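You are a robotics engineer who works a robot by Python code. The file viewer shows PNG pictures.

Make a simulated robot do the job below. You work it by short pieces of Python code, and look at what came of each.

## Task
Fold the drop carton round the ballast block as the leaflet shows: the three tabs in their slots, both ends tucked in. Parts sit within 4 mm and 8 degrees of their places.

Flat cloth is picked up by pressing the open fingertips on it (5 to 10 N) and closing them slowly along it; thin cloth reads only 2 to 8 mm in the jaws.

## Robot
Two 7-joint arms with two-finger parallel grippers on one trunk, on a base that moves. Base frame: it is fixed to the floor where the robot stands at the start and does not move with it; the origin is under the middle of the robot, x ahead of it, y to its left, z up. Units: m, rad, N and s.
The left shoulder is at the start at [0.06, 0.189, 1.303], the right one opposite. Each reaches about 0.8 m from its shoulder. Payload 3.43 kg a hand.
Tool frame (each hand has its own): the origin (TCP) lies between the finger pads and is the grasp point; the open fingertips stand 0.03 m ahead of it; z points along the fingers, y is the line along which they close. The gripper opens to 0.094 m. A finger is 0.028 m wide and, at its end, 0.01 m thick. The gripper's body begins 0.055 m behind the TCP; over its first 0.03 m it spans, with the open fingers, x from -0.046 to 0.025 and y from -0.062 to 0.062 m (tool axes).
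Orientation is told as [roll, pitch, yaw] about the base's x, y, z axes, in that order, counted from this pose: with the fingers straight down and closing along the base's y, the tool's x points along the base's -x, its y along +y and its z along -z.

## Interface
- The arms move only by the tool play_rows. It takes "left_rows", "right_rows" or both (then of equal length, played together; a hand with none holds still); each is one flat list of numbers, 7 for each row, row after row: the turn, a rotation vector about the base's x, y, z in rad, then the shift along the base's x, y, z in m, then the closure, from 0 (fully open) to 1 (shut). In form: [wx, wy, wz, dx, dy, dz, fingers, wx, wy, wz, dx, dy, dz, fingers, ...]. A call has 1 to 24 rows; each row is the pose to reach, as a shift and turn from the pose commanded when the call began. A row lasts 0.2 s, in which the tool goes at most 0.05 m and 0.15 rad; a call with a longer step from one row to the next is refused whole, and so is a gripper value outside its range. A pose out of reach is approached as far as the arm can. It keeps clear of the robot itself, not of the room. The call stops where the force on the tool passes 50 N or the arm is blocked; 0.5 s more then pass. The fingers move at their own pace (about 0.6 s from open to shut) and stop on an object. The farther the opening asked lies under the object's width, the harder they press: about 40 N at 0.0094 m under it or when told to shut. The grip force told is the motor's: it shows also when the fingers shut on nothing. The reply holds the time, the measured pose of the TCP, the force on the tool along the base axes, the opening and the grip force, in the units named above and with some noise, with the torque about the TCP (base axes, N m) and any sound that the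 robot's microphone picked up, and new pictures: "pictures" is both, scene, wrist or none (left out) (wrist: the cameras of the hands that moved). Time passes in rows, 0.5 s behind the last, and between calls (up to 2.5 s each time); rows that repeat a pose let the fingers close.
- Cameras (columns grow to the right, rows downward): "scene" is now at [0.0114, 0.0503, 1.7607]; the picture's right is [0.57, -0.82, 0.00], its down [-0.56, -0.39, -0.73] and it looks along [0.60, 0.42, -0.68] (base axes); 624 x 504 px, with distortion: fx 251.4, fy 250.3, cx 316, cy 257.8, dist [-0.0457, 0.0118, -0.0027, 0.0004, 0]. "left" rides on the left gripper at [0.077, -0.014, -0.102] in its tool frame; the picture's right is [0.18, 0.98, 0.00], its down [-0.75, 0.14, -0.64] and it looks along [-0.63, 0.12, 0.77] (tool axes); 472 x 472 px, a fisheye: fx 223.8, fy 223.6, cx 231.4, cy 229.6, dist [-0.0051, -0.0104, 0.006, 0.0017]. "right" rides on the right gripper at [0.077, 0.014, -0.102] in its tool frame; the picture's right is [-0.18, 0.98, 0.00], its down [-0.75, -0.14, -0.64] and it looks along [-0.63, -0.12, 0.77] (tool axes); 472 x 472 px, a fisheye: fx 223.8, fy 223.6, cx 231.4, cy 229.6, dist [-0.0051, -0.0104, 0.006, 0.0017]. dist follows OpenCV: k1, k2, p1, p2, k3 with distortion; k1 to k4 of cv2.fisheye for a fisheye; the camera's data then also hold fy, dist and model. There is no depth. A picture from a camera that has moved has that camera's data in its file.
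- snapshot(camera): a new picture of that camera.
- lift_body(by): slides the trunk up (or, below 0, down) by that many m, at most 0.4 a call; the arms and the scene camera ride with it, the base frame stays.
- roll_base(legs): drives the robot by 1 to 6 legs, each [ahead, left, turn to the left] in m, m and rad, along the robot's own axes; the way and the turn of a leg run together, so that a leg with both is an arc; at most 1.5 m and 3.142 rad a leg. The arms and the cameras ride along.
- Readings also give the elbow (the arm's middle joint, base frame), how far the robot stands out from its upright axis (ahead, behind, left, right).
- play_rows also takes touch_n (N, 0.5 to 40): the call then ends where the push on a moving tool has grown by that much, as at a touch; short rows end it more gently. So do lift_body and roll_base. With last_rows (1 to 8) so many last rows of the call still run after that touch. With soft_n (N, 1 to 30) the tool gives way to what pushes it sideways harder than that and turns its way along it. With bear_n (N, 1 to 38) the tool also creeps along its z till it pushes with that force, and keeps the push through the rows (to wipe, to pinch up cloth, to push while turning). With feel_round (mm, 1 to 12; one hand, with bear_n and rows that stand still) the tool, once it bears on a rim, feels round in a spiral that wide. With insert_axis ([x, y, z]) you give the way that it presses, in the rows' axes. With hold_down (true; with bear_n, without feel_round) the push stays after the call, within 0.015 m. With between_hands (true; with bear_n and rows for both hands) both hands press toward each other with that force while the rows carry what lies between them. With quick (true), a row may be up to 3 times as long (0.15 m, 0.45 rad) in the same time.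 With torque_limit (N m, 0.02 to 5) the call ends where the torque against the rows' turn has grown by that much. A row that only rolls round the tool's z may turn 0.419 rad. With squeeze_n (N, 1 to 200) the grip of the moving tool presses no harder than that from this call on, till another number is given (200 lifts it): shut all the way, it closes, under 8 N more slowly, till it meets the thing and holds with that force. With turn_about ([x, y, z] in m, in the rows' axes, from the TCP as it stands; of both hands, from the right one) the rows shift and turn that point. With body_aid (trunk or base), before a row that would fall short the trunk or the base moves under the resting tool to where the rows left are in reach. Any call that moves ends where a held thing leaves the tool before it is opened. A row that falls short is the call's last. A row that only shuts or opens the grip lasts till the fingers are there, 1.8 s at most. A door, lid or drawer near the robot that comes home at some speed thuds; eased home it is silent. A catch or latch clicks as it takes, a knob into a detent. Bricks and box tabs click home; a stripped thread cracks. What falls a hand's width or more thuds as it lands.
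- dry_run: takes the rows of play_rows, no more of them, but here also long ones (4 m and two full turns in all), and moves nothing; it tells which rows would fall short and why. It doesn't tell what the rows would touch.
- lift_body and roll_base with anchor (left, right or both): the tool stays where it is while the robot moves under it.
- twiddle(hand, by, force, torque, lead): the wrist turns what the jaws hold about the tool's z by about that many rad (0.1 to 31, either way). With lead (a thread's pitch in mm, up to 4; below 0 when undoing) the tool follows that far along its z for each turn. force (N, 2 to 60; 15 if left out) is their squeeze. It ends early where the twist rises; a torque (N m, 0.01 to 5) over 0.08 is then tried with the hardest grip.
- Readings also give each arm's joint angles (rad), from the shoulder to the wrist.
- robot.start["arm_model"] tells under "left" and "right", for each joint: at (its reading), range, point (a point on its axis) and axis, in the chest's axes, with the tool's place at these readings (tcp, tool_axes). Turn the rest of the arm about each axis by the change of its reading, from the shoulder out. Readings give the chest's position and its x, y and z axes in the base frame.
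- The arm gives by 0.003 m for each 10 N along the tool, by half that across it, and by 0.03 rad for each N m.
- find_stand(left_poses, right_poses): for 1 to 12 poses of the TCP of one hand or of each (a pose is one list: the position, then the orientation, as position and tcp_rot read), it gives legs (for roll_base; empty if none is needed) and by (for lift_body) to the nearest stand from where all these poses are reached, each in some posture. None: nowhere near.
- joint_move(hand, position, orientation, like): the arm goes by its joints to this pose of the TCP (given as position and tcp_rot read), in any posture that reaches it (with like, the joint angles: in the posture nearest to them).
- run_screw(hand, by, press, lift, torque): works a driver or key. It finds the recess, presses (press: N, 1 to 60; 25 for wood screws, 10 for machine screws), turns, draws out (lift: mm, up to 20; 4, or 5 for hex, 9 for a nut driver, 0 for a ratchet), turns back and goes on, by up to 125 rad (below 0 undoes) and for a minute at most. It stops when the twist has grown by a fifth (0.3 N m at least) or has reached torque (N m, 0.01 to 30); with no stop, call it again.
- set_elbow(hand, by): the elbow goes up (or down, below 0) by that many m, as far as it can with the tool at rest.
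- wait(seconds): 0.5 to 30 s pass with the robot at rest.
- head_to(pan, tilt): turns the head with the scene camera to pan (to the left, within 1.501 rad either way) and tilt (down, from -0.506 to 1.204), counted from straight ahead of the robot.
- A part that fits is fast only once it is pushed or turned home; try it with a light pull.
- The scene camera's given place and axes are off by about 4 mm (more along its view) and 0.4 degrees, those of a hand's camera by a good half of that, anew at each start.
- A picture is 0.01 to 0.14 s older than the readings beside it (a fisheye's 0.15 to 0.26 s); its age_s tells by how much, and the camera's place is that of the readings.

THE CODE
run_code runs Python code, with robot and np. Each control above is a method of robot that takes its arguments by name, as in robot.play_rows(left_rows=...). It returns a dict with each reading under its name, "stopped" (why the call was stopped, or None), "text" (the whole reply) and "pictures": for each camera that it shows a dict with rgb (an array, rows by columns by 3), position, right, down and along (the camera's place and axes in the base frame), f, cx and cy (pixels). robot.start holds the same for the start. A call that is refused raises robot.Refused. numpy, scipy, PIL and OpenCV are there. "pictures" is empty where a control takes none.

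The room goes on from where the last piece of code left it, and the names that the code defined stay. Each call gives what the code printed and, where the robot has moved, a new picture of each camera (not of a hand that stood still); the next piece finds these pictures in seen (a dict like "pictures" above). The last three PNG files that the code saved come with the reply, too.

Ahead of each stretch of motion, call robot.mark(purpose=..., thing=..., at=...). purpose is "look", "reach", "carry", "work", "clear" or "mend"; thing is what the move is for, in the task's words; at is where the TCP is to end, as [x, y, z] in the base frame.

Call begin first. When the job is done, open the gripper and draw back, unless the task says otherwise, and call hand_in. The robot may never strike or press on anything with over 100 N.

Request:
begin()

```text
The code runs in /workdir/runs/start0.
time: 0.0
left_position: [0.4392, 0.3945, 1.1279]
left_tcp_rot: [-0.005, 0.001, -0.001]
left_force: [-0.2, 0.2, 0.6]
left_moment: [-0.01, -0.05, -0.03]
left_width: 0.094
left_gripper_force: 0.2
left_joint angles: [0.497, 0.639, 0.126, 1.689, 0.0, 0.688, -0.497]
left_elbow: [0.2632, 0.2971, 1.519]
right_position: [0.3509, -0.0194, 1.0982]
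right_tcp_rot: [-0.002, 0.001, -0.001]
right_force: [-0.2, -0.4, 0.0]
right_moment: [0.0, -0.01, 0.0]
right_width: 0.0939
right_gripper_force: 0.1
right_joint angles: [-0.529, 0.403, 0.356, 1.984, 0.0, 0.396, 0.529]
right_elbow: [0.2291, -0.0867, 1.5414]
trunk travel left (down, up): [-0.875, 0.115]
robot x, y, heading: [-0.0022, -0.0019, -0.002]
stands out: [0.492, 0.23, 0.457, 0.277]
chest position: [0.003, 0.0021, 1.3014]
chest axes: [[1.0, 0.0, -0.0016], [0.0, 1.0, -0.0012], [0.0016, 0.0012, 1.0]]
head pan, tilt: [0.613, 0.747]
at 0 s; pictures: scene, right, left
```

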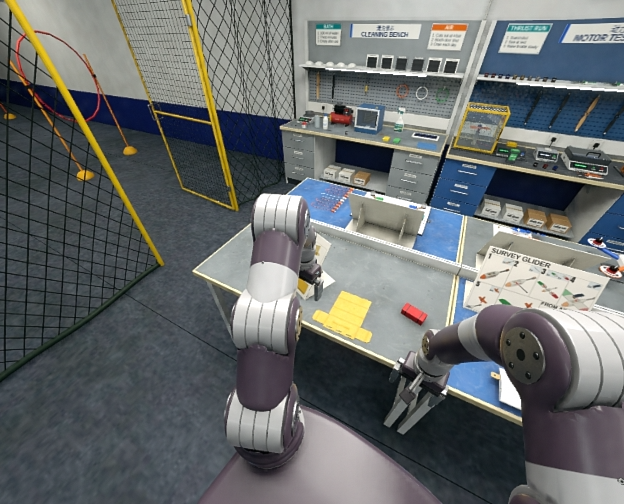

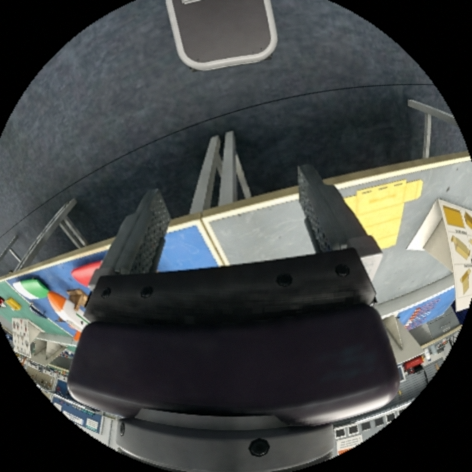

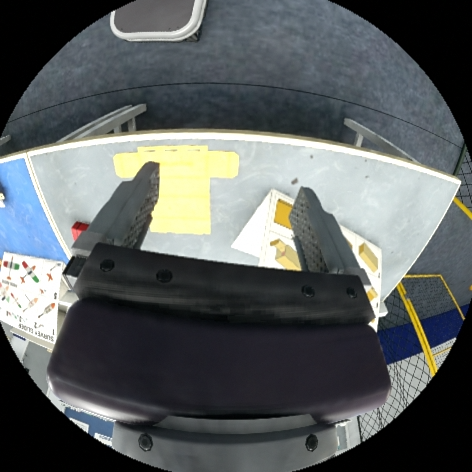

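```python
import cv2, json
from PIL import Image
print(robot.start.keys())
for k,v in robot.start['pictures'].items():
    print(k,{a:(b if a!='rgb' else b.shape) for a,b in v.items()})
print(robot.start['arm_model'])
def up(img,box,s,name):
    x0,y0,x1,y1=box
    im=Image.fromarray(img[y0:y1,x0:x1]).resize((int((x1-x0)*s),int((y1-y0)*s)),Image.BICUBIC)
    im.save(name)
P=robot.start['pictures']
up(P['scene']['rgb'],(270,210,470,370),5,'a.png')
up(P['left']['rgb'],(60,120,400,320),3.5,'b.png')
up(P['right']['rgb'],(320,140,472,320),5,'c.png')
```

```text
dict_keys(['stopped', 'text', 'time', 'left_position', 'left_tcp_rot', 'left_force', 'left_moment', 'left_width', 'left_gripper_force', 'left_joint angles', 'left_elbow', 'right_position', 'right_tcp_rot', 'right_force', 'right_moment', 'right_width', 'right_gripper_force', 'right_joint angles', 'right_elbow', 'trunk travel left (down, up)', 'robot x, y, heading', 'stands out', 'chest position', 'chest axes', 'head pan, tilt', 'pictures', 'arm_model'])
scene {'position': array([0.0114, 0.0503, 1.7607]), 'right': array([ 0.575 , -0.8182,  0.    ]), 'down': array([-0.5574, -0.3918, -0.732 ]), 'along': array([ 0.5989,  0.4208, -0.6813]), 'f': 251.4, 'cx': 316.0, 'cy': 257.8, 'fy': 250.3, 'dist': array([-0.0457,  0.0118, -0.0027,  0.0004,  0.    ]), 'model': 'radial', 'age_s': 0.028, 'rgb': (504, 624, 3)}
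right {'position': array([ 0.2729, -0.0041,  1.1996]), 'right': array([ 0.1828,  0.9831, -0.0019]), 'down': array([ 0.7549, -0.1391,  0.6409]), 'along': array([ 0.6298, -0.1186, -0.7676]), 'f': 223.8, 'cx': 231.4, 'cy': 229.6, 'fy': 223.6, 'dist': array([-0.0051, -0.0104,  0.006 ,  0.0017]), 'model': 'fisheye', 'age_s': 0.201, 'rgb': (472, 472, 3)}
left {'position': array([0.3604, 0.3808, 1.23  ]), 'right': array([-0.1844,  0.9829, -0.001 ]), 'down': array([0.7539, 0.1421, 0.6415]), 'along': array([ 0.6305,  0.1175, -0.7672]), 'f': 223.8, 'cx': 231.4, 'cy': 229.6, 'fy': 223.6, 'dist': array([-0.0051, -0.0104,  0.006 ,  0.0017]), 'model': 'fisheye', 'age_s': 0.219, 'rgb': (472, 472, 3)}
{'left': {'at': [0.49759, 0.63827, 0.12566, 1.68878, 0.00017, 0.68836, -0.49777], 'range': [[-2.25147, 2.25147], [-0.31416, 2.70526], [-0.45379, 1.65806], [0.03491, 2.56563], [-2.86234, 2.86234], [-2.00713, 0.95993], [-3.00197, 3.00197]], 'point': [[0.0581, 0.1874, -0.0993], [0.0579, 0.1873, 0.0007], [0.1409, 0.2323, 0.1284], [0.2592, 0.2966, 0.2193], [0.3312, 0.3357, 0.1747], [0.4341, 0.3916, 0.0329], [0.4343, 0.3917, -0.0371]], 'axis': [[-0.0016, -0.0012, 1.0], [-0.4773, 0.8788, 0.0003], [-0.4773, 0.8788, 0.0003], [-0.4773, 0.8788, 0.0003], [-0.5598, -0.3043, 0.7708], [-0.4774, 0.8787, 0.0002], [-0.0021, -0.0013, 1.0]], 'slides': [False, False, False, False, False, False, False], 'tcp': [0.4346, 0.3919, -0.1721], 'tool_axes': [[-1.0, 0.0, -0.0021], [0.0, 1.0, 0.0013], [0.0021, 0.0013, -1.0]]}, 'right': {'at': [-0.52849, 0.40317, 0.35675, 1.98514, -0.00052, 0.39602, 0.52883], 'range': [[-2.25147, 2.25147], [-0.31416, 2.70526], [-0.45379, 1.65806], [0.03491, 2.56563], [-2.86234, 2.86234], [-2.00713, 0.95993], [-3.00197, 3.00197]], 'point': [[0.0581, -0.1902, -0.0997], [0.0579, -0.1903, 0.0003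], [0.1115, -0.1591, 0.1464], [0.2275, -0.0914, 0.2379], [0.2841, -0.0583, 0.1716], [0.3458, -0.0223, 0.002], [0.3459, -0.0222, -0.068]], 'axis': [[0.0016, 0.0012, -1.0], [-0.5042, 0.8636, 0.0002], [-0.5042, 0.8636, 0.0002], [-0.5042, 0.8636, 0.0002], [0.335, 0.1958, -0.9216], [-0.5046, 0.8634, 0.0], [0.0022, 0.0013, -1.0]], 'slides': [False, False, False, False, False, False, False], 'tcp': [0.3462, -0.0221, -0.203], 'tool_axes': [[-1.0, -0.0001, -0.0022], [-0.0001, 1.0, 0.0013], [0.0022, 0.0013, -1.0]]}}
at 0 s; pictures: a.png, b.png, c.png
```

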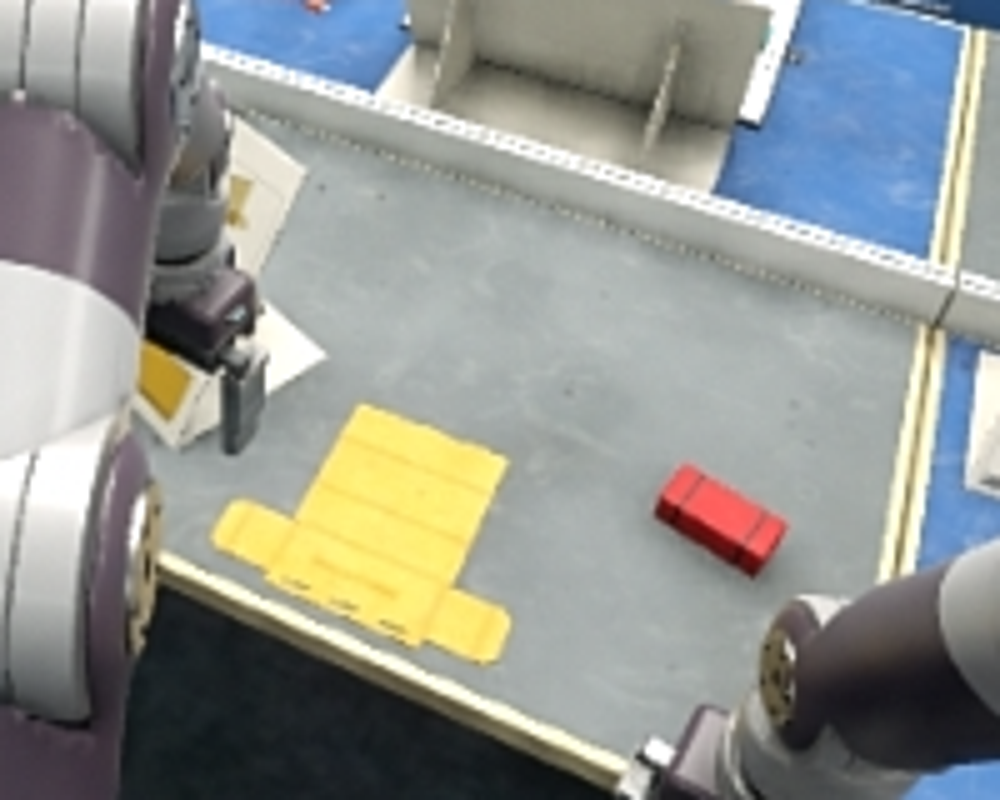

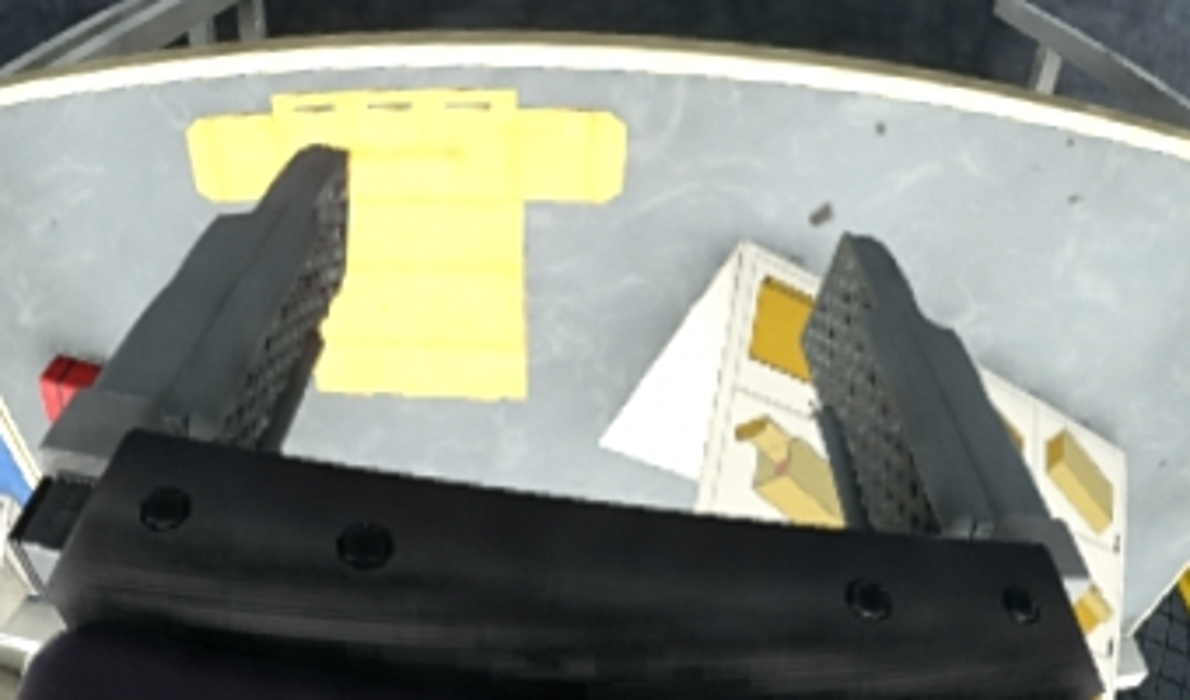

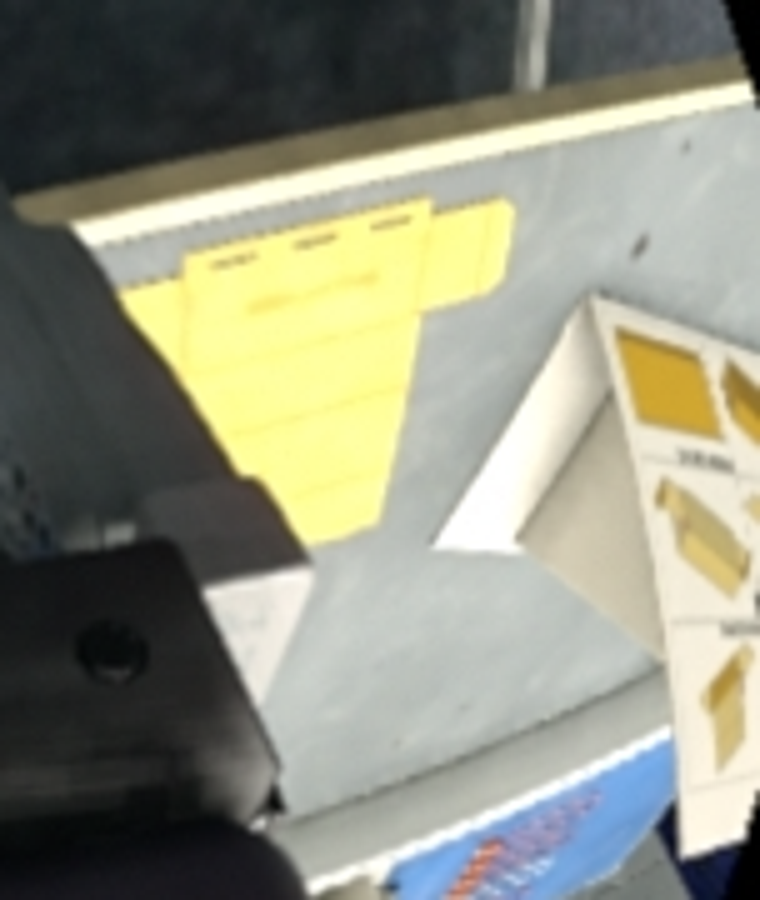

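```python
from scipy.spatial.transform import Rotation as Ro
def Rc(c): 
    M=np.array([c['right'],c['down'],c['along']],float).T
    u,s,vt=np.linalg.svd(M); return u@vt
def Kc(c): return np.array([[c['f'],0,c['cx']],[0,c['fy'],c['cy']],[0,0,1.]])
def ray(c,uv):
    uv=np.array(uv,float).reshape(-1,1,2)
    if c['model']=='fisheye':
        x=(uv[:,0,0]-c['cx'])/c['f']; y=(uv[:,0,1]-c['cy'])/c['fy']
        rd=np.hypot(x,y)+1e-12; th=rd.copy(); k=c['dist']
        for _ in range(20):
            th=rd/(1+k[0]*th**2+k[1]*th**4+k[2]*th**6+k[3]*th**8)
        d=np.stack([np.sin(th)*x/rd,np.sin(th)*y/rd,np.cos(th)],1)
    else:
        p=cv2.undistortPoints(uv,Kc(c),np.array(c['dist'],float))[:,0]
        d=np.c_[p,np.ones(len(p))]; d/=np.linalg.norm(d,axis=1)[:,None]
    return d@Rc(c).T
def proj(c,X):
    X=np.array(X,float).reshape(-1,3); p=(X-c['position'])@Rc(c); k=c['dist']
    if c['model']=='fisheye':
        r=np.hypot(p[:,0],p[:,1])+1e-12; th=np.arctan2(r,p[:,2])
        rd=th*(1+k[0]*th**2+k[1]*th**4+k[2]*th**6+k[3]*th**8)
        return np.c_[c['cx']+c['f']*rd*p[:,0]/r,c['cy']+c['fy']*rd*p[:,1]/r]
    z=np.maximum(p[:,2],1e-6);x=p[:,0]/z;y=p[:,1]/z;r2=x*x+y*y
    s=1+k[0]*r2+k[1]*r2**2+k[4]*r2**3
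    xd=x*s+2*k[2]*x*y+k[3]*(r2+2*x*x); yd=y*s+k[2]*(r2+2*y*y)+2*k[3]*x*y
    return np.c_[c['cx']+c['f']*xd,c['cy']+c['fy']*yd]
def onz(c,uv,z):
    d=ray(c,uv); t=(z-c['position'][2])/d[:,2]; return c['position']+d*t[:,None]
def tri(obs):
    A=np.zeros((3,3));b=np.zeros(3)
    for c,uv in obs:
        d=ray(c,uv)[0];M=np.eye(3)-np.outer(d,d);A+=M;b+=M@c['position']
    X=np.linalg.solve(A,b)
    return X,[np.round(proj(c,X)[0]-np.array(uv),1) for c,uv in obs]
np.set_printoptions(precision=4,suppress=True,linewidth=150)
S,L,R=P['scene'],P['left'],P['right']
s=lambda u,v:(270+(u+.5)/5-.5,210+(v+.5)/5-.5)
l=lambda u,v:(60+(u+.5)/3.5-.5,120+(v+.5)/3.5-.5)
r=lambda u,v:(320+(u+.5)/5-.5,140+(v+.5)/5-.5)
print(tri([(S,s(360,403)),(L,l(527,398)),(R,r(380,522))]))
print(tri([(S,s(266,580)),(L,l(517,90)),(R,r(431,198))]))
print(tri([(S,s(418,648)),(L,l(273,95)),(R,r(185,253))]))
print(tri([(S,s(510,459)),(L,l(316,391))]))
print('leaflet')
print(tri([(S,s(328,356)),(L,l(597,443)),(R,r(430,547))]))
print(tri([(S,s(175,449)),(L,l(743,240)),(R,r(595,294))]))
print(tri([(S,s(308,168)),(R,r(682,860))]))
```

```text
(array([0.7175, 0.3951, 0.8243]), [array([0.2, 0.1]), array([-0.1,  0.8]), array([ 0.2, -0.7])])
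(array([0.5035, 0.3604, 0.8229]), [array([0.1, 0.2]), array([-0.4,  1.4]), array([ 0.3, -1. ])])
(array([0.5214, 0.2219, 0.8229]), [array([0.3, 0.4]), array([0.1, 0.9]), array([ 0.7, -0.6])])
(array([0.7336, 0.2461, 0.8295]), [array([-0.1,  0.2]), array([0. , 0.4])])
leaflet
(array([0.7514, 0.4512, 0.8242]), [array([0.4, 0.2]), array([0.2, 0.9]), array([ 0.3, -0.8])])
(array([0.5645, 0.5026, 0.834 ]), [array([0.1, 0.1]), array([-0.1,  0.9]), array([ 0.2, -0.6])])
(array([0.7171, 0.4663, 1.0859]), [array([ 0.3, -0.2]), array([ 0.4, -0.6])])
at 0 s; pictures: none, as the robot has not moved
```

```python
def ortho(c,x0,x1,y0,y1,z,res=0.001,name=None,grid=None):
    # up = +x , left = +y
    xs=np.arange(x1,x0,-res); ys=np.arange(y1,y0,-res)
    X,Y=np.meshgrid(xs,ys,indexing='ij')
    uv=proj(c,np.c_[X.ravel(),Y.ravel(),np.full(X.size,z)]).reshape(X.shape+(2,)).astype(np.float32)
    im=cv2.remap(c['rgb'],uv[...,0],uv[...,1],cv2.INTER_CUBIC)
    if grid:
        im=im.copy()
        for x in np.arange(np.ceil(x0/grid)*grid,x1,grid):
            v=int(round((x1-x)/res)); cv2.line(im,(0,v),(12,v),(255,0,255),1); cv2.putText(im,'%.2f'%x,(14,v+4),0,0.4,(255,0,255),1)
        for y in np.arange(np.ceil(y0/grid)*grid,y1,grid):
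            u=int(round((y1-y)/res)); cv2.line(im,(u,0),(u,12),(255,0,255),1); cv2.putText(im,'%.2f'%y,(u-14,24),0,0.4,(255,0,255),1)
    if name: Image.fromarray(im).save(name)
    return im
ortho(S,0.35,1.05,-0.2,0.9,0.823,0.001,'a.png',0.05)
ortho(L,0.35,1.05,-0.2,0.9,0.823,0.001,'b.png',0.05)
```

```text
at 0 s; pictures: a.png, b.png
```

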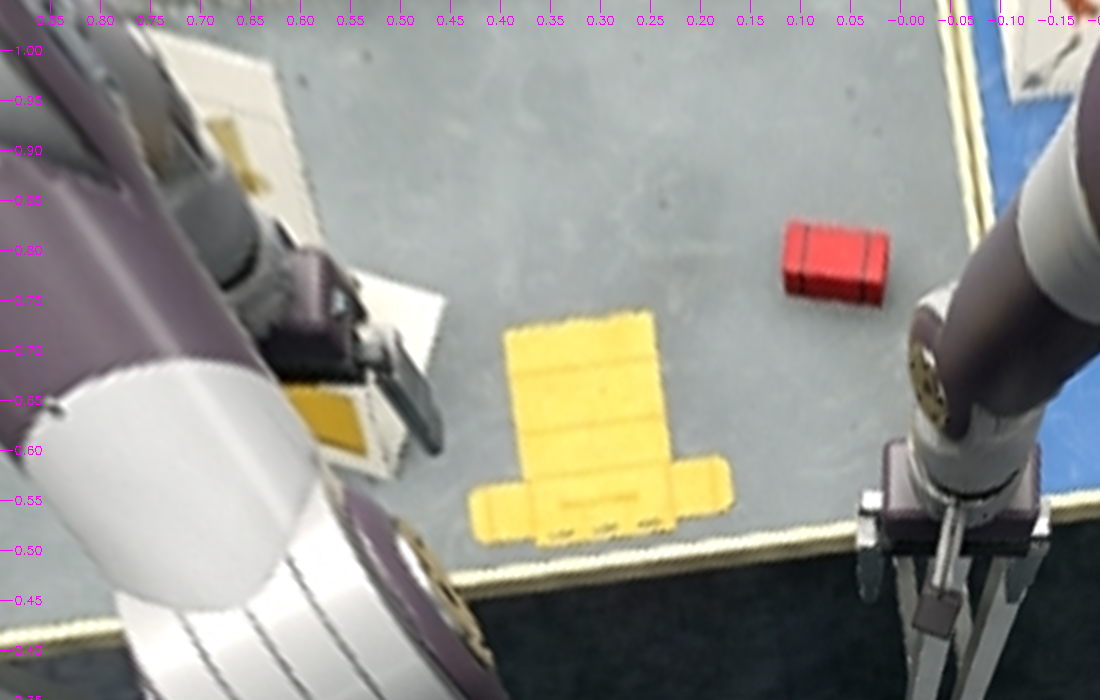

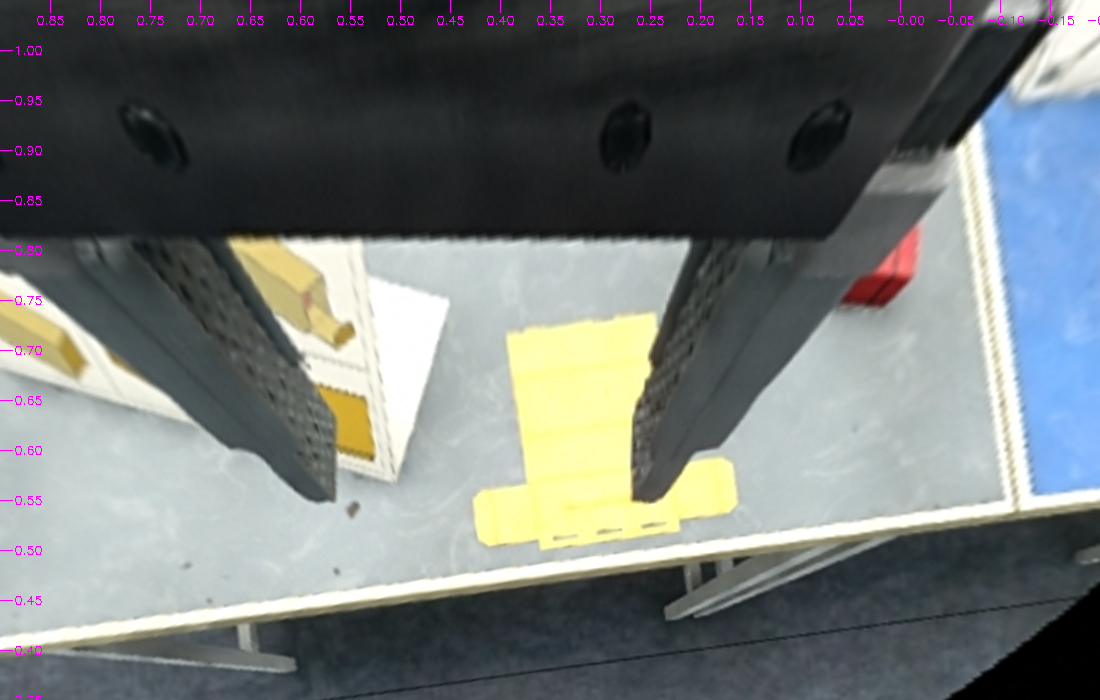

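```python
print(tri([(R,(189,68)),(L,(112,38))]))
print(tri([(R,(277,40)),(L,(200,32))]))
for z in (0.1,0.2,0.3): print(z,onz(R,[(230,66),(190,66),(272,50)],z))
print('table edge',onz(L,[(30,155),(150,137),(250,138),(350,150),(455,183)],0.823))
print('legs',onz(R,[(200,215),(230,200)],0.0), onz(R,[(215,135),(230,132)],0.0))
print('leaflet bottom',onz(L,[l(743,240),l(1125,450)],0.83))
print('block',onz(S,[s(685,462),s(790,525),s(762,560),s(657,495)],0.858), onz(S,[s(655,514),s(755,578)],0.823))
```

```text
(array([ 0.2098, -0.1637,  0.252 ]), [array([0. , 0.9]), array([ 0.2, -0.8])])
(array([0.1555, 0.2105, 0.1711]), [array([0.1, 4.2]), array([ 1.2, -4. ])])
0.1 [[ 0.2287 -0.0044  0.1   ]
 [ 0.1868 -0.1818  0.1   ]
 [ 0.175   0.1973  0.1   ]]
0.2 [[ 0.2327 -0.0044  0.2   ]
 [ 0.1946 -0.1657  0.2   ]
 [ 0.1839  0.1789  0.2   ]]
0.3 [[ 0.2367 -0.0044  0.3   ]
 [ 0.2025 -0.1495  0.3   ]
 [ 0.1928  0.1606  0.3   ]]
table edge [[ 0.5477 -0.1015  0.823 ]
 [ 0.4967  0.2476  0.823 ]
 [ 0.4715  0.4362  0.823 ]
 [ 0.4403  0.6431  0.823 ]
 [ 0.3915  1.0686  0.823 ]]
legs [[ 1.0942 -0.3724  0.    ]
 [ 1.0157 -0.1535  0.    ]] [[ 0.5844 -0.1547  0.    ]
 [ 0.5831 -0.0718  0.    ]]
leaflet bottom [[0.5645 0.5035 0.83  ]
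 [0.6775 0.9003 0.83  ]]
block [[0.7989 0.1101 0.858 ]
 [0.7854 0.0112 0.858 ]
 [0.7372 0.0198 0.858 ]
 [0.7504 0.1174 0.858 ]] [[0.7582 0.1137 0.823 ]
 [0.7442 0.0177 0.823 ]]
at 0 s; pictures: none, as the robot has not moved
```

```python
robot.mark(purpose="reach",thing="drop carton",at=[0.505,0.27,1.098])
o=robot.roll_base(legs=[[0.1727,0.2353,0.132]])
print(o['text'])
```

```text
time: 2.6
left_position: [0.5434, 0.688, 1.1291]
left_tcp_rot: [-0.001, 0.001, 0.133]
left_force: [-0.2, 0.4, -0.3]
left_moment: [0.0, -0.02, -0.02]
left_width: 0.094
left_gripper_force: 0.0
left_joint angles: [0.497, 0.637, 0.126, 1.689, 0.0, 0.689, -0.497]
left_elbow: [0.3824, 0.5677, 1.5209]
right_position: [0.5116, 0.2651, 1.0988]
right_tcp_rot: [-0.004, 0.002, 0.135]
right_force: [-1.1, -0.3, -0.5]
right_moment: [-0.05, 0.01, -0.01]
right_width: 0.0939
right_gripper_force: 0.0
right_joint angles: [-0.527, 0.403, 0.358, 1.984, -0.002, 0.396, 0.529]
right_elbow: [0.4036, 0.18, 1.5403]
trunk travel left (down, up): [-0.875, 0.115]
robot x, y, heading: [0.1612, 0.2374, 0.132]
stands out: [0.492, 0.264, 0.456, 0.277]
chest position: [0.164, 0.2409, 1.3013]
chest axes: [[0.9913, 0.1318, -0.0015], [-0.1318, 0.9913, -0.0011], [0.0013, 0.0013, 1.0]]
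head pan, tilt: [0.613, 0.747]
at 3 s; pictures: scene, right, left
```

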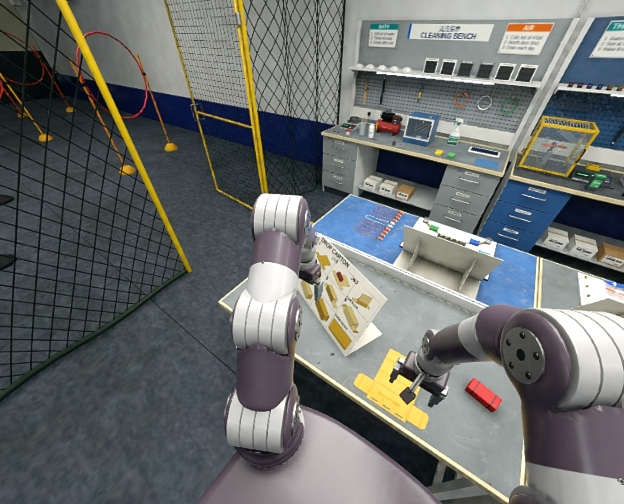

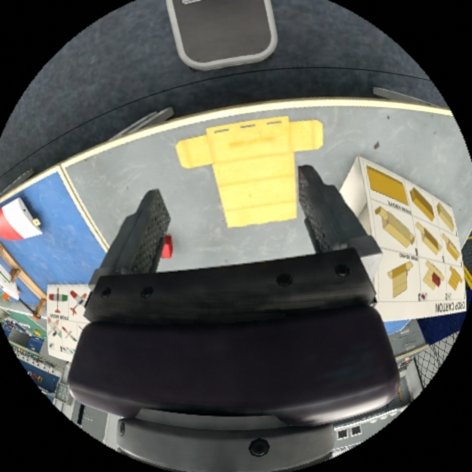

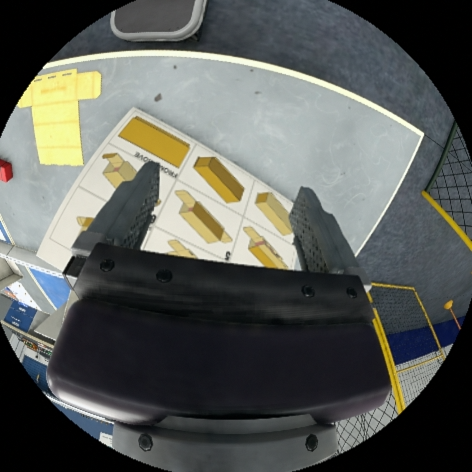

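```python
P1={k:v for k,v in seen.items()}
S1,L1,R1=P1['scene'],P1['left'],P1['right']
A,_=tri([(S1,(347,357)),(L1,(134,107)),(R1,(357,157))]);print(A,_)
B=np.array([0.7171,0.4663,1.0859])
B,_=tri([(S,s(308,168)),(R,r(682,860)),(S1,(387,299))]);print(B,_)
C=np.array([0.6775,0.9003,0.83])
ex=(C-A);ex[2]=0;ex/=np.linalg.norm(ex); ey=B-A; ey-=ex*(ey@ex); print(np.linalg.norm(ey), (B-A)@ex); ey/=np.linalg.norm(ey)
def plane(c,O,ex,ey,w,h,res,name=None):
    u,v=np.meshgrid(np.arange(0,w,res),np.arange(0,h,res))
    X=O+u[...,None]*ex+v[...,None]*ey
    uv=proj(c,X.reshape(-1,3)).reshape(u.shape+(2,)).astype(np.float32)
    im=cv2.remap(c['rgb'],uv[...,0],uv[...,1],cv2.INTER_CUBIC)
    if name: Image.fromarray(im).save(name)
    return im
LO=A+ex*0.44+ey*0.32; Lex,Ley=-ex,-ey
plane(L1,LO,Lex,Ley,0.46,0.34,0.0004,'a.png');plane(R1,LO,Lex,Ley,0.46,0.34,0.0004,'b.png');plane(S1,LO,Lex,Ley,0.46,0.34,0.0004,'c.png');
```

```text
[0.5721 0.5041 0.8238] [array([-0.6, -0.4]), array([-1.2,  1.4]), array([-0.6, -1.5])]
[0.7153 0.4666 1.0855] [array([0. , 0.1]), array([ 0.7, -1.1]), array([ 0.9, -0.5])]
0.30066872123248745 0.0006007663495314664
at 3 s; pictures: a.png, b.png, c.png
```

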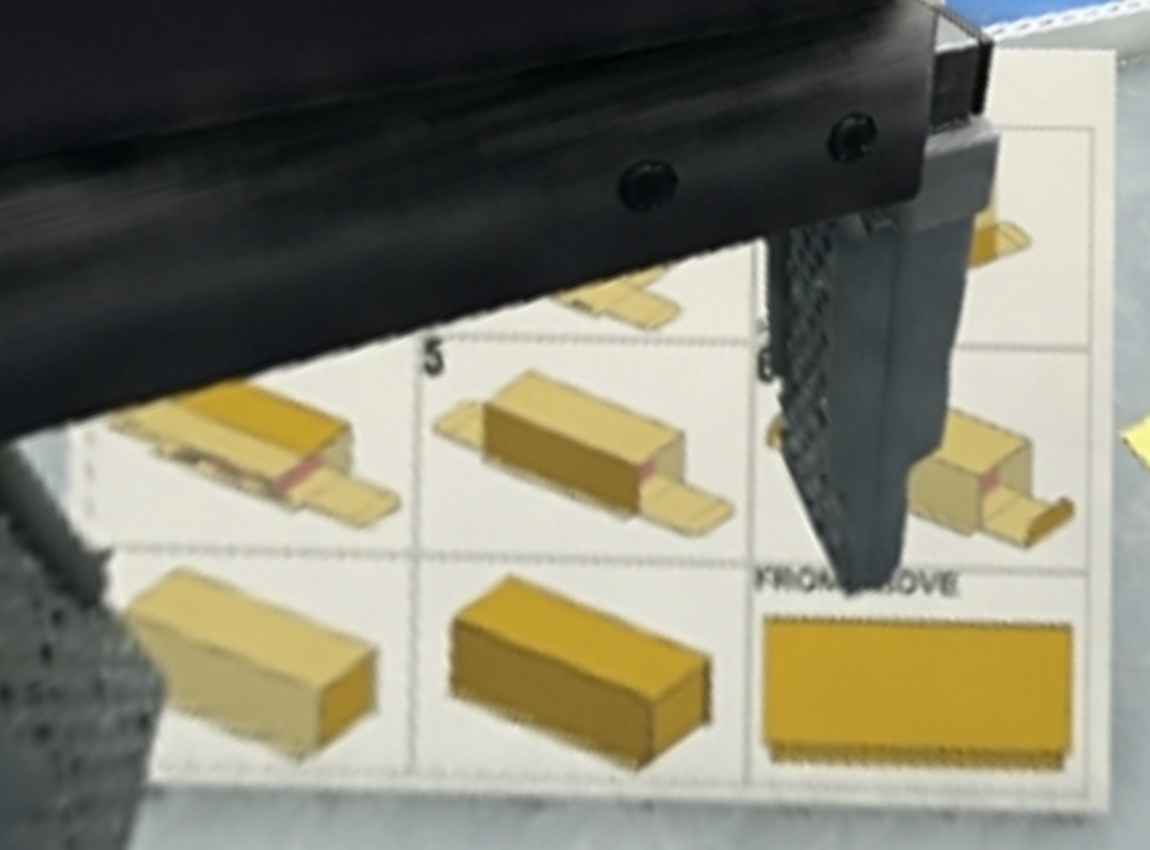

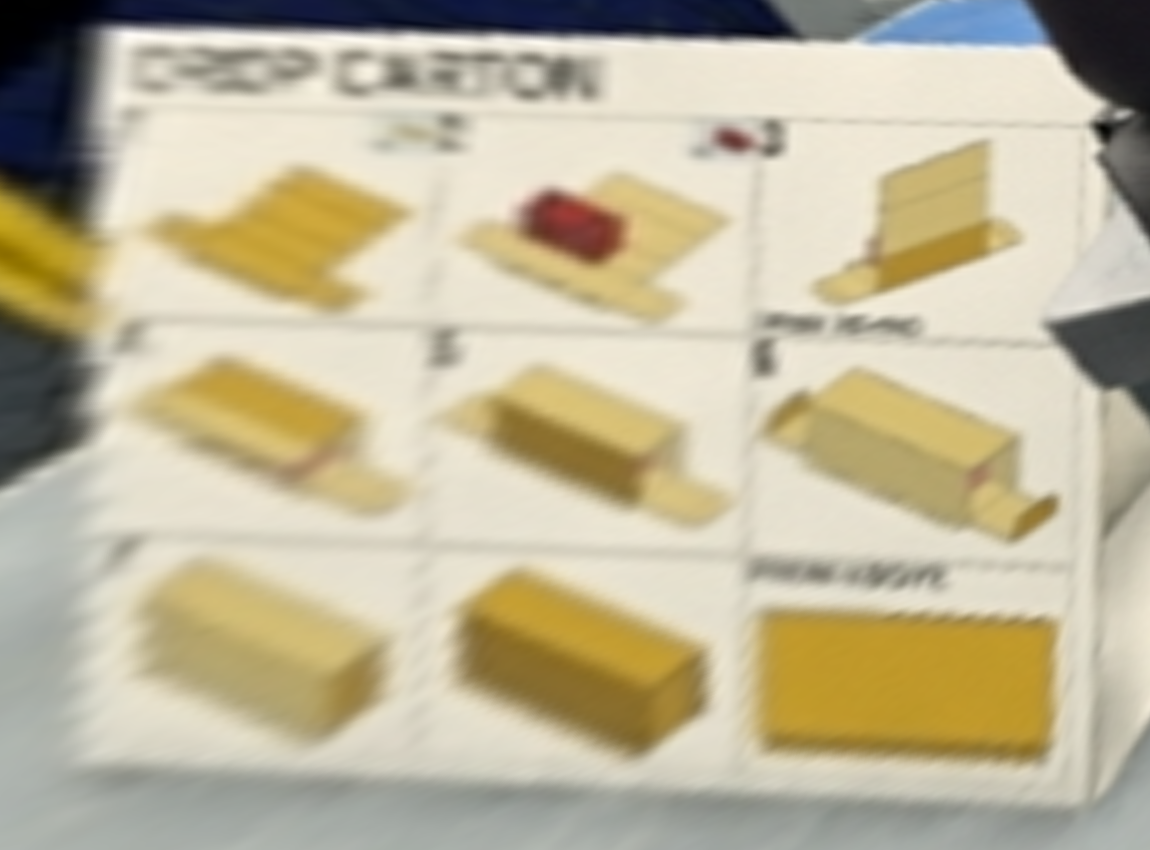

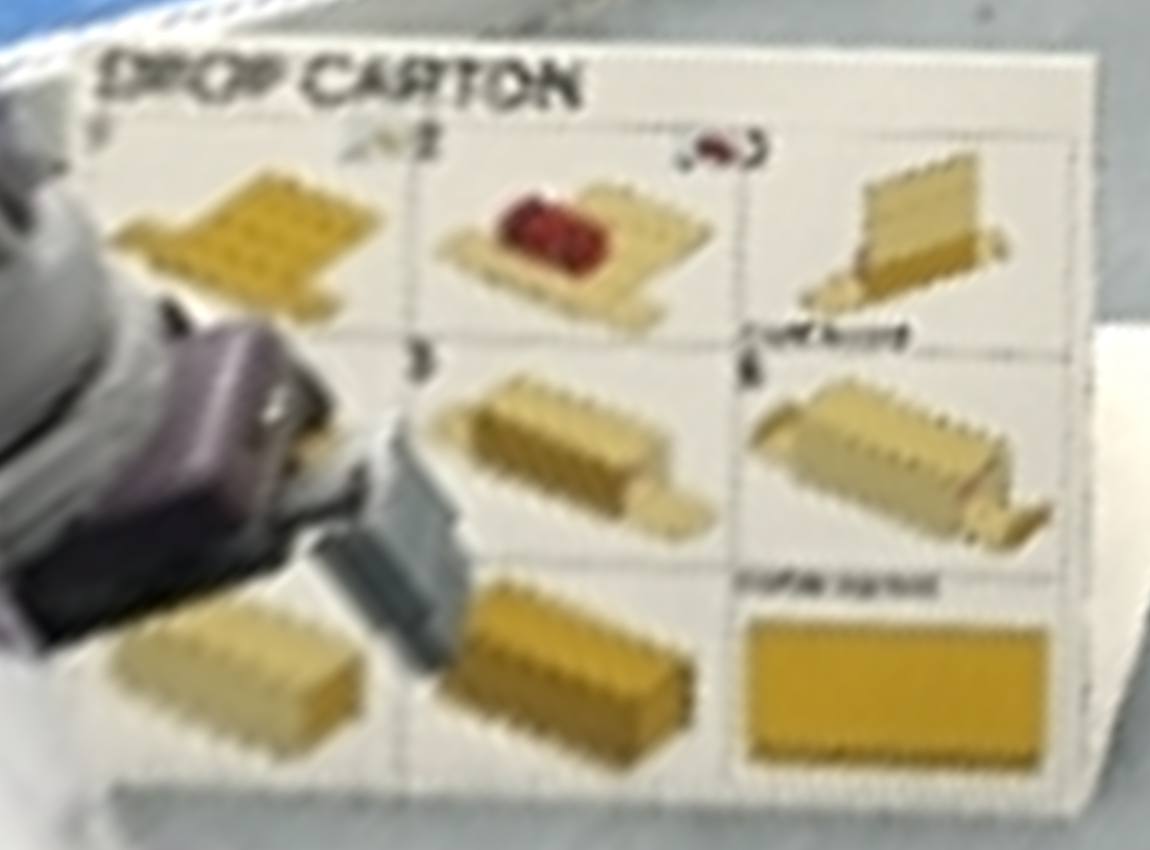

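```python
def snap(cam,n=6):
    cs=[]
    for i in range(n):
        o=robot.snapshot(camera=cam)
        c=o['pictures'][cam] if 'pictures' in o else o
        cs.append(c)
    c=dict(cs[-1]); c['rgb']=np.clip(np.mean([x['rgb'].astype(float) for x in cs],0)+.5,0,255).astype(np.uint8)
    for k in ('position','right','down','along'): c[k]=np.mean([x[k] for x in cs],0)
    return c
R1=snap('right');L1=snap('left');S1=snap('scene')
ortho(R1,0.47,0.78,0.13,0.47,0.824,0.0003,'a.png',0.02)
ortho(L1,0.47,0.78,0.13,0.47,0.824,0.0003,'b.png',0.02)
up(R1['rgb'],(160,100,340,240),6,'c.png')
```

```text
at 3 s; pictures: a.png, b.png, c.png
```

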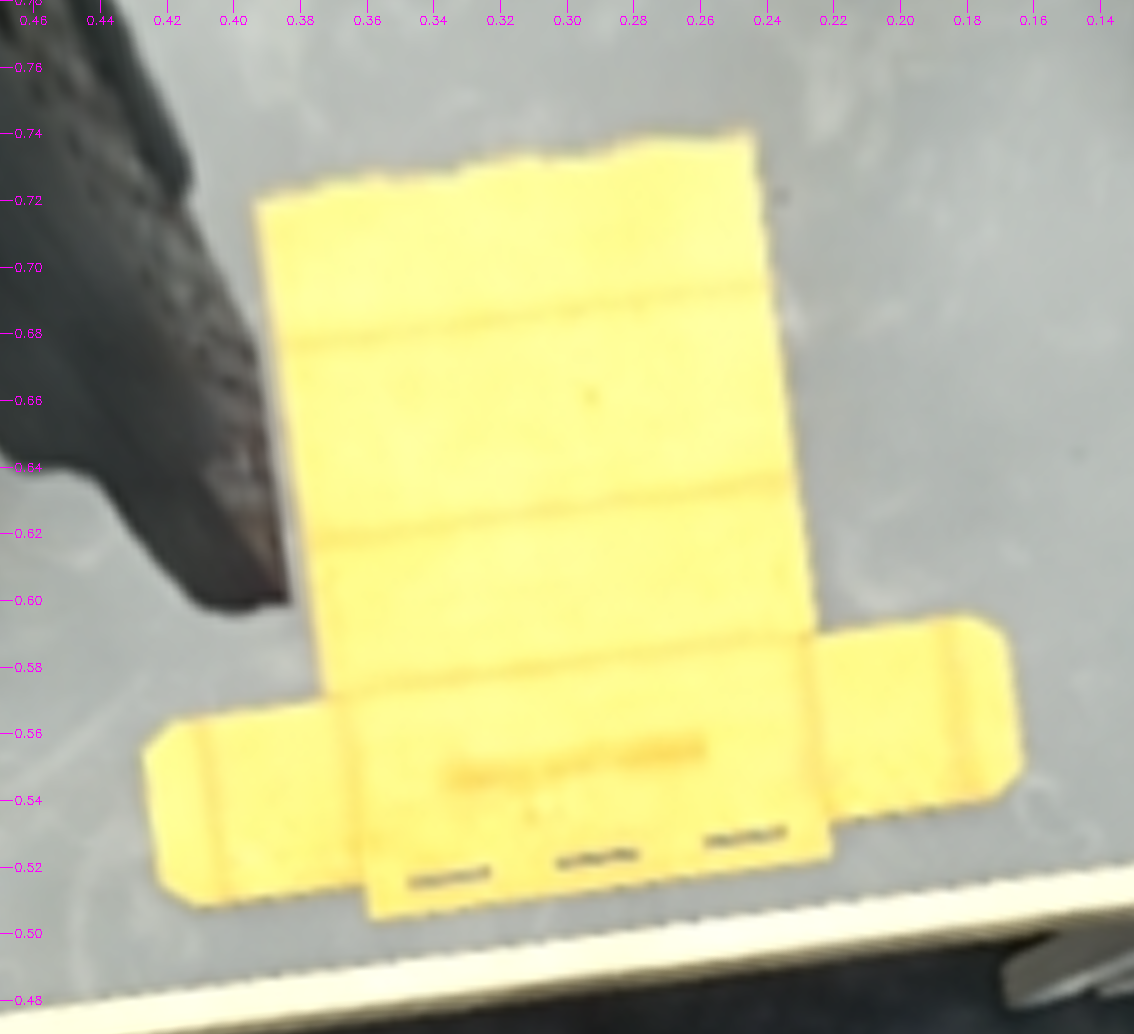

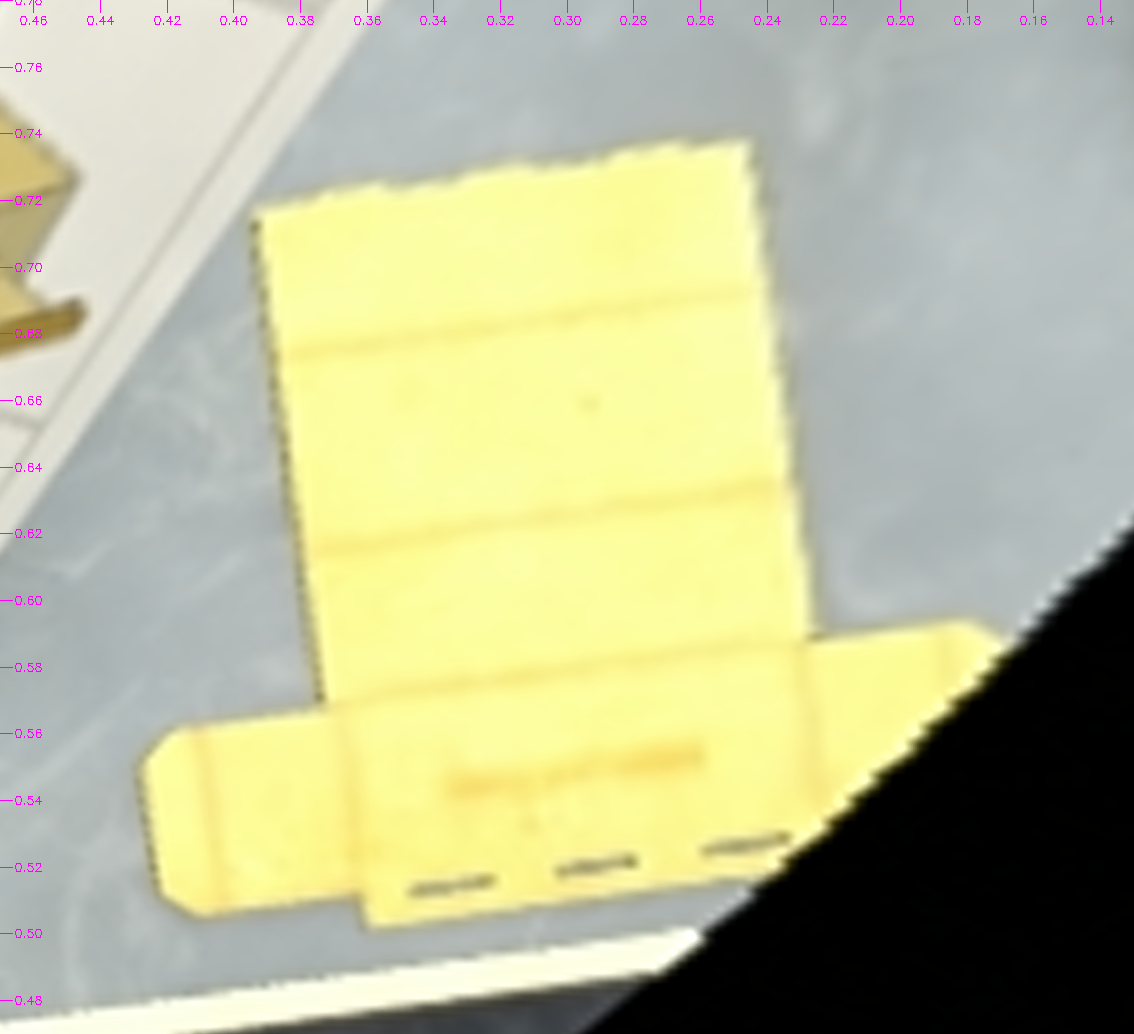

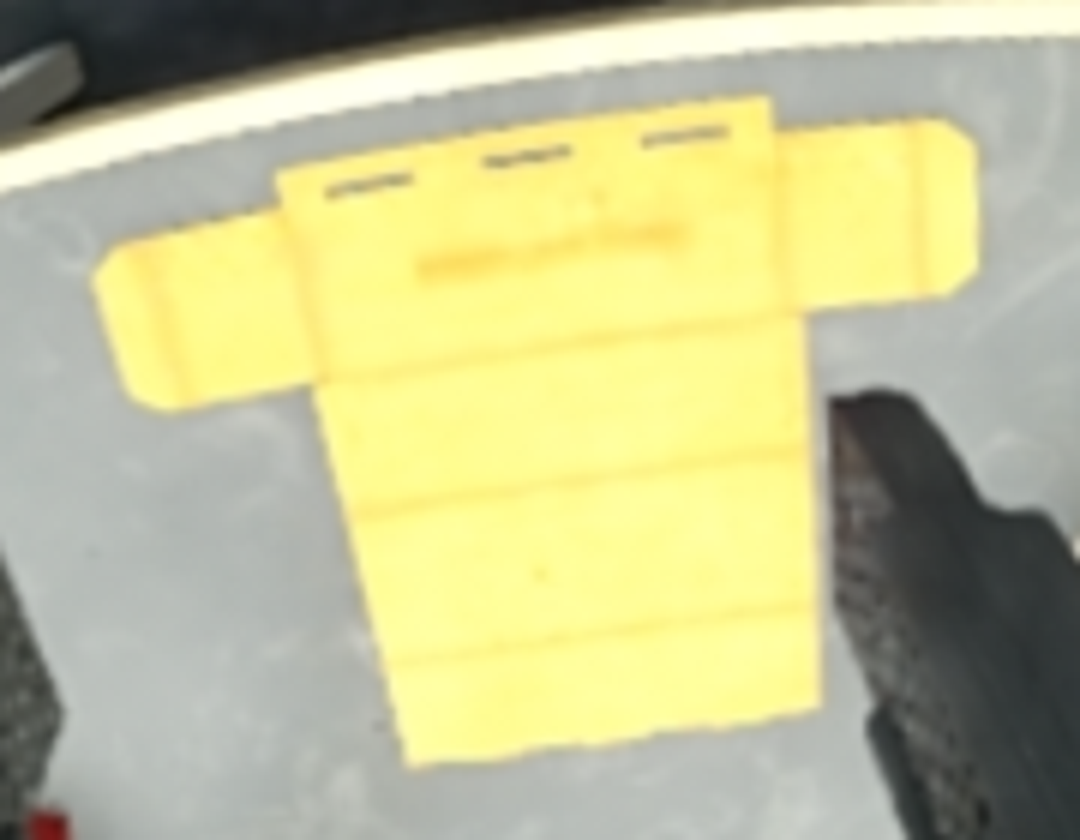

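```python
def frame(th): return np.array([np.cos(th),np.sin(th),0]),np.array([-np.sin(th),np.cos(th),0])
def cortho(c,O,th,u0,u1,v0,v1,z,res=0.00025,name=None,grid=0.01,gain=None):
    eu,ev=frame(th)
    us=np.arange(u1,u0,-res); vs=np.arange(v1,v0,-res)
    U,V=np.meshgrid(us,vs,indexing='ij')
    X=np.array([O[0],O[1],z])+U[...,None]*eu+V[...,None]*ev
    uv=proj(c,X.reshape(-1,3)).reshape(U.shape+(2,)).astype(np.float32)
    im=cv2.remap(c['rgb'],uv[...,0],uv[...,1],cv2.INTER_CUBIC)
    raw=im.copy()
    if gain: im=np.clip((im.astype(float)-gain[0])*gain[1],0,255).astype(np.uint8)
    if grid:
        for x in np.arange(np.ceil(u0/grid)*grid,u1,grid):
            v=int(round((u1-x)/res)); cv2.line(im,(0,v),(12,v),(255,0,255),1); cv2.putText(im,'%d'%round(x*1000),(14,v+4),0,0.4,(255,0,255),1)
        for y in np.arange(np.ceil(v0/grid)*grid,v1,grid):
            u=int(round((v1-y)/res)); cv2.line(im,(u,0),(u,12),(255,0,255),1); cv2.putText(im,'%d'%round(y*1000),(u-12,24),0,0.4,(255,0,255),1)
    if name: Image.fromarray(im).save(name)
    return raw,us,vs
O=np.array([0.551,0.2945]);TH=0.128
raw,us,vs=cortho(R1,O,TH,-0.06,0.2,-0.15,0.15,0.824,name='a.png')
def prof(raw,us,vs,axis,lo,hi,ch=2):
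    if axis=='u':
        m=(vs>lo)&(vs<hi); return us,raw[:,m,ch].mean(1)
    m=(us>lo)&(us<hi); return vs,raw[m,:,ch].mean(0)
from scipy.signal import find_peaks
from scipy.ndimage import gaussian_filter1d as gf
def feats(x,p,prom=3):
    p=gf(p,2); i,_=find_peaks(-p,prominence=prom); return np.round(x[i]*1000,1)
def edges(raw,us,vs,axis,lo,hi):
    y=raw[...,0].astype(float)+raw[...,1]-2*raw[...,2].astype(float)
    y=raw[...,0].astype(float)
    x,p=(us,y[:,(vs>lo)&(vs<hi)].mean(1)) if axis=='u' else (vs,y[(us>lo)&(us<hi)].mean(0))
    d=np.abs(np.gradient(gf(p,2))); i,_=find_peaks(d,height=2.0); return np.round(x[i]*1000,1)
for lo,hi in [(-0.065,-0.058),(-0.05,-0.04),(-0.028,-0.018),(-0.008,0.008),(0.018,0.028),(0.04,0.05),(0.058,0.065),(0.085,0.1),(-0.1,-0.085)]:
    print('u',lo,hi,feats(*prof(raw,us,vs,'u',lo,hi,1)),edges(raw,us,vs,'u',lo,hi))
for lo,hi in [(-0.038,-0.034),(-0.031,-0.029),(-0.02,-0.01),(0.01,0.02),(0.04,0.06),(0.09,0.11),(0.15,0.17)]:
    print('v',lo,hi,feats(*prof(raw,us,vs,'v',lo,hi,1)),edges(raw,us,vs,'v',lo,hi))
```

```text
u -0.065 -0.058 [186.  136.   77.   29.7 -12.5 -48.5] [181.  -37.8 -51.5]
u -0.05 -0.04 [187.8 136.2  76.2  30.7 -28.3 -40.5 -48.8] [183.2 -26.3 -30.3 -37.5 -51.3]
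u -0.028 -0.018 [185.8 136.   77.2  30.5  -0.3 -48.8] [180.8 -37.3 -51.3]
u -0.008 0.008 [135.5  76.7  30.5  -0.3 -28.5 -40.5 -49. ] [182.8 -26.8 -30.5 -37.8 -51.5]
u 0.018 0.028 [185.5 134.7  76.7  30.2  -1.  -40.8 -49. ] [181.  -37.8 -51.8]
u 0.04 0.05 [188.  135.   76.2  30.7  -1.5 -29.  -41. ] [182.2 -27.3 -30.8 -38.3 -51.8]
u 0.058 0.065 [185.8 135.2  76.2  30.2 -14.8 -41.  -48.5] [181.5 -38.  -51.8]
u 0.085 0.1 [191.2 137.2 126.7 109.7  98.7  62.2  49.5  32.2 -30.3 -49. ] [ 58.5  28.5 -27.3 -51.8]
u -0.1 -0.085 [170.2 136.  110.   32.7 -28.8 -48.3] [ 29.7 -26.  -51.3]
v -0.038 -0.034 [ 102.7   27.7   -4.8  -20.8  -30.   -73.  -123.8 -137.5] [ 70. -70.]
v -0.031 -0.029 [ 118.2  108.7  100.    90.    73.7   50.     9.7    0.2   -9.5  -39.   -49.   -73.5  -90.3 -101.5 -133. ] [ 70.   57.5  32.5  12.5  -1.8 -12.3 -32.  -57.  -70. ]
v -0.02 -0.01 [ 134.   112.5   71.2   37.5   18.5  -69.3 -112.3] [ 131.2 -130.3]
v 0.01 0.02 [ 135.   112.2   69.7  -69.5 -112.8] [ 131.5 -130.5]
v 0.04 0.06 [  97.    83.   -77.8 -117. ] [ 75.2 -74. ]
v 0.09 0.11 [126.   85.5 -77.8] [133.5 131.2  81.5  77.   75.5 -73.8]
v 0.15 0.17 [ 96.7 -33.8 -78.5] [ 92.   89.5  87.7  76.7 -73.8]
at 3 s; pictures: a.png
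```

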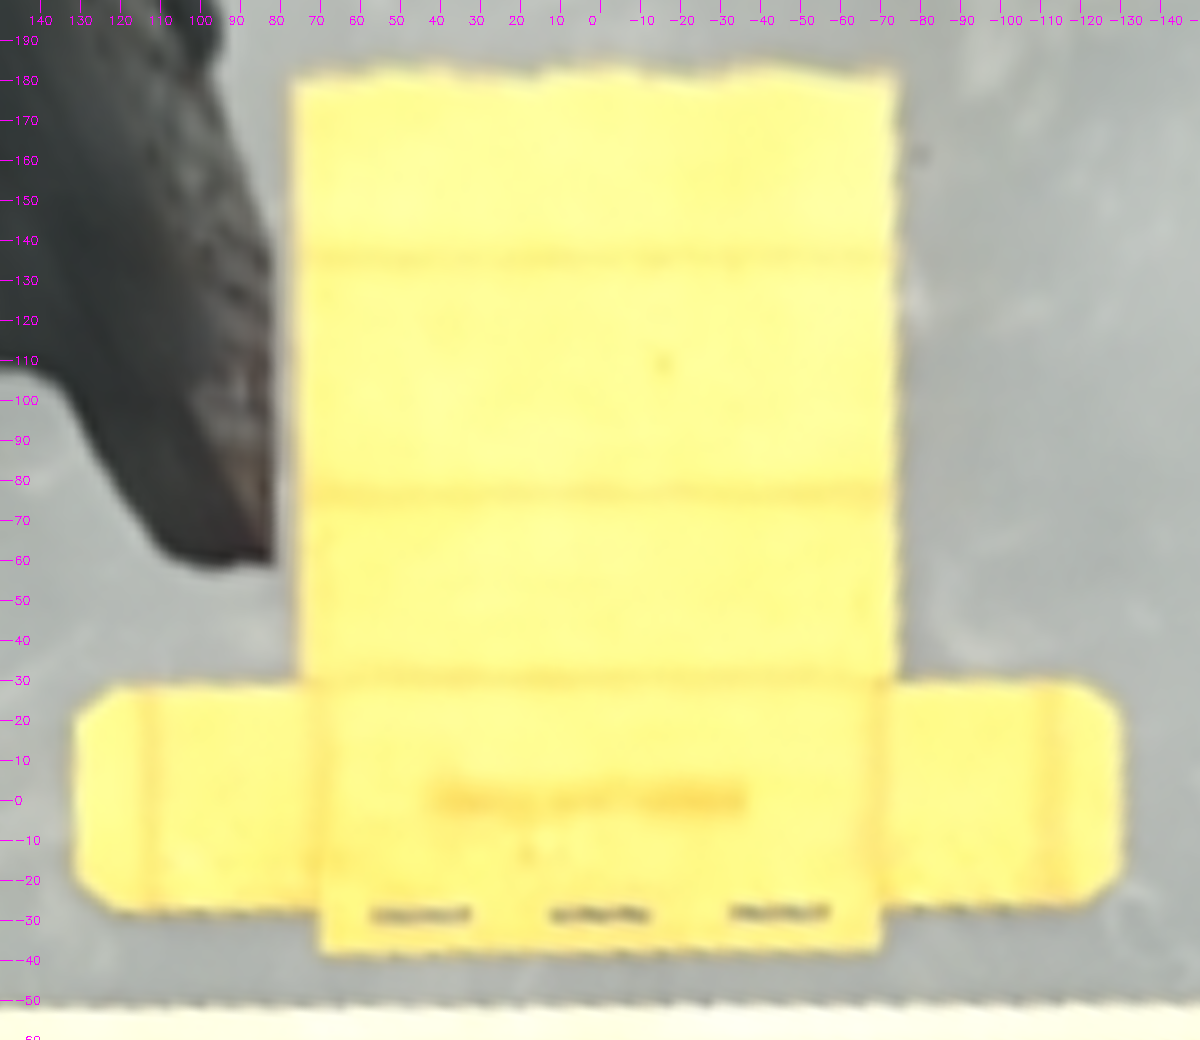

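```python
up(S1['rgb'],(340,325,520,445),6,'a.png')
up(R1['rgb'],(80,150,400,300),3.6,'b.png')
up(L1['rgb'],(50,140,390,300),3.4,'c.png')
```

```text
at 3 s; pictures: a.png, b.png, c.png
```

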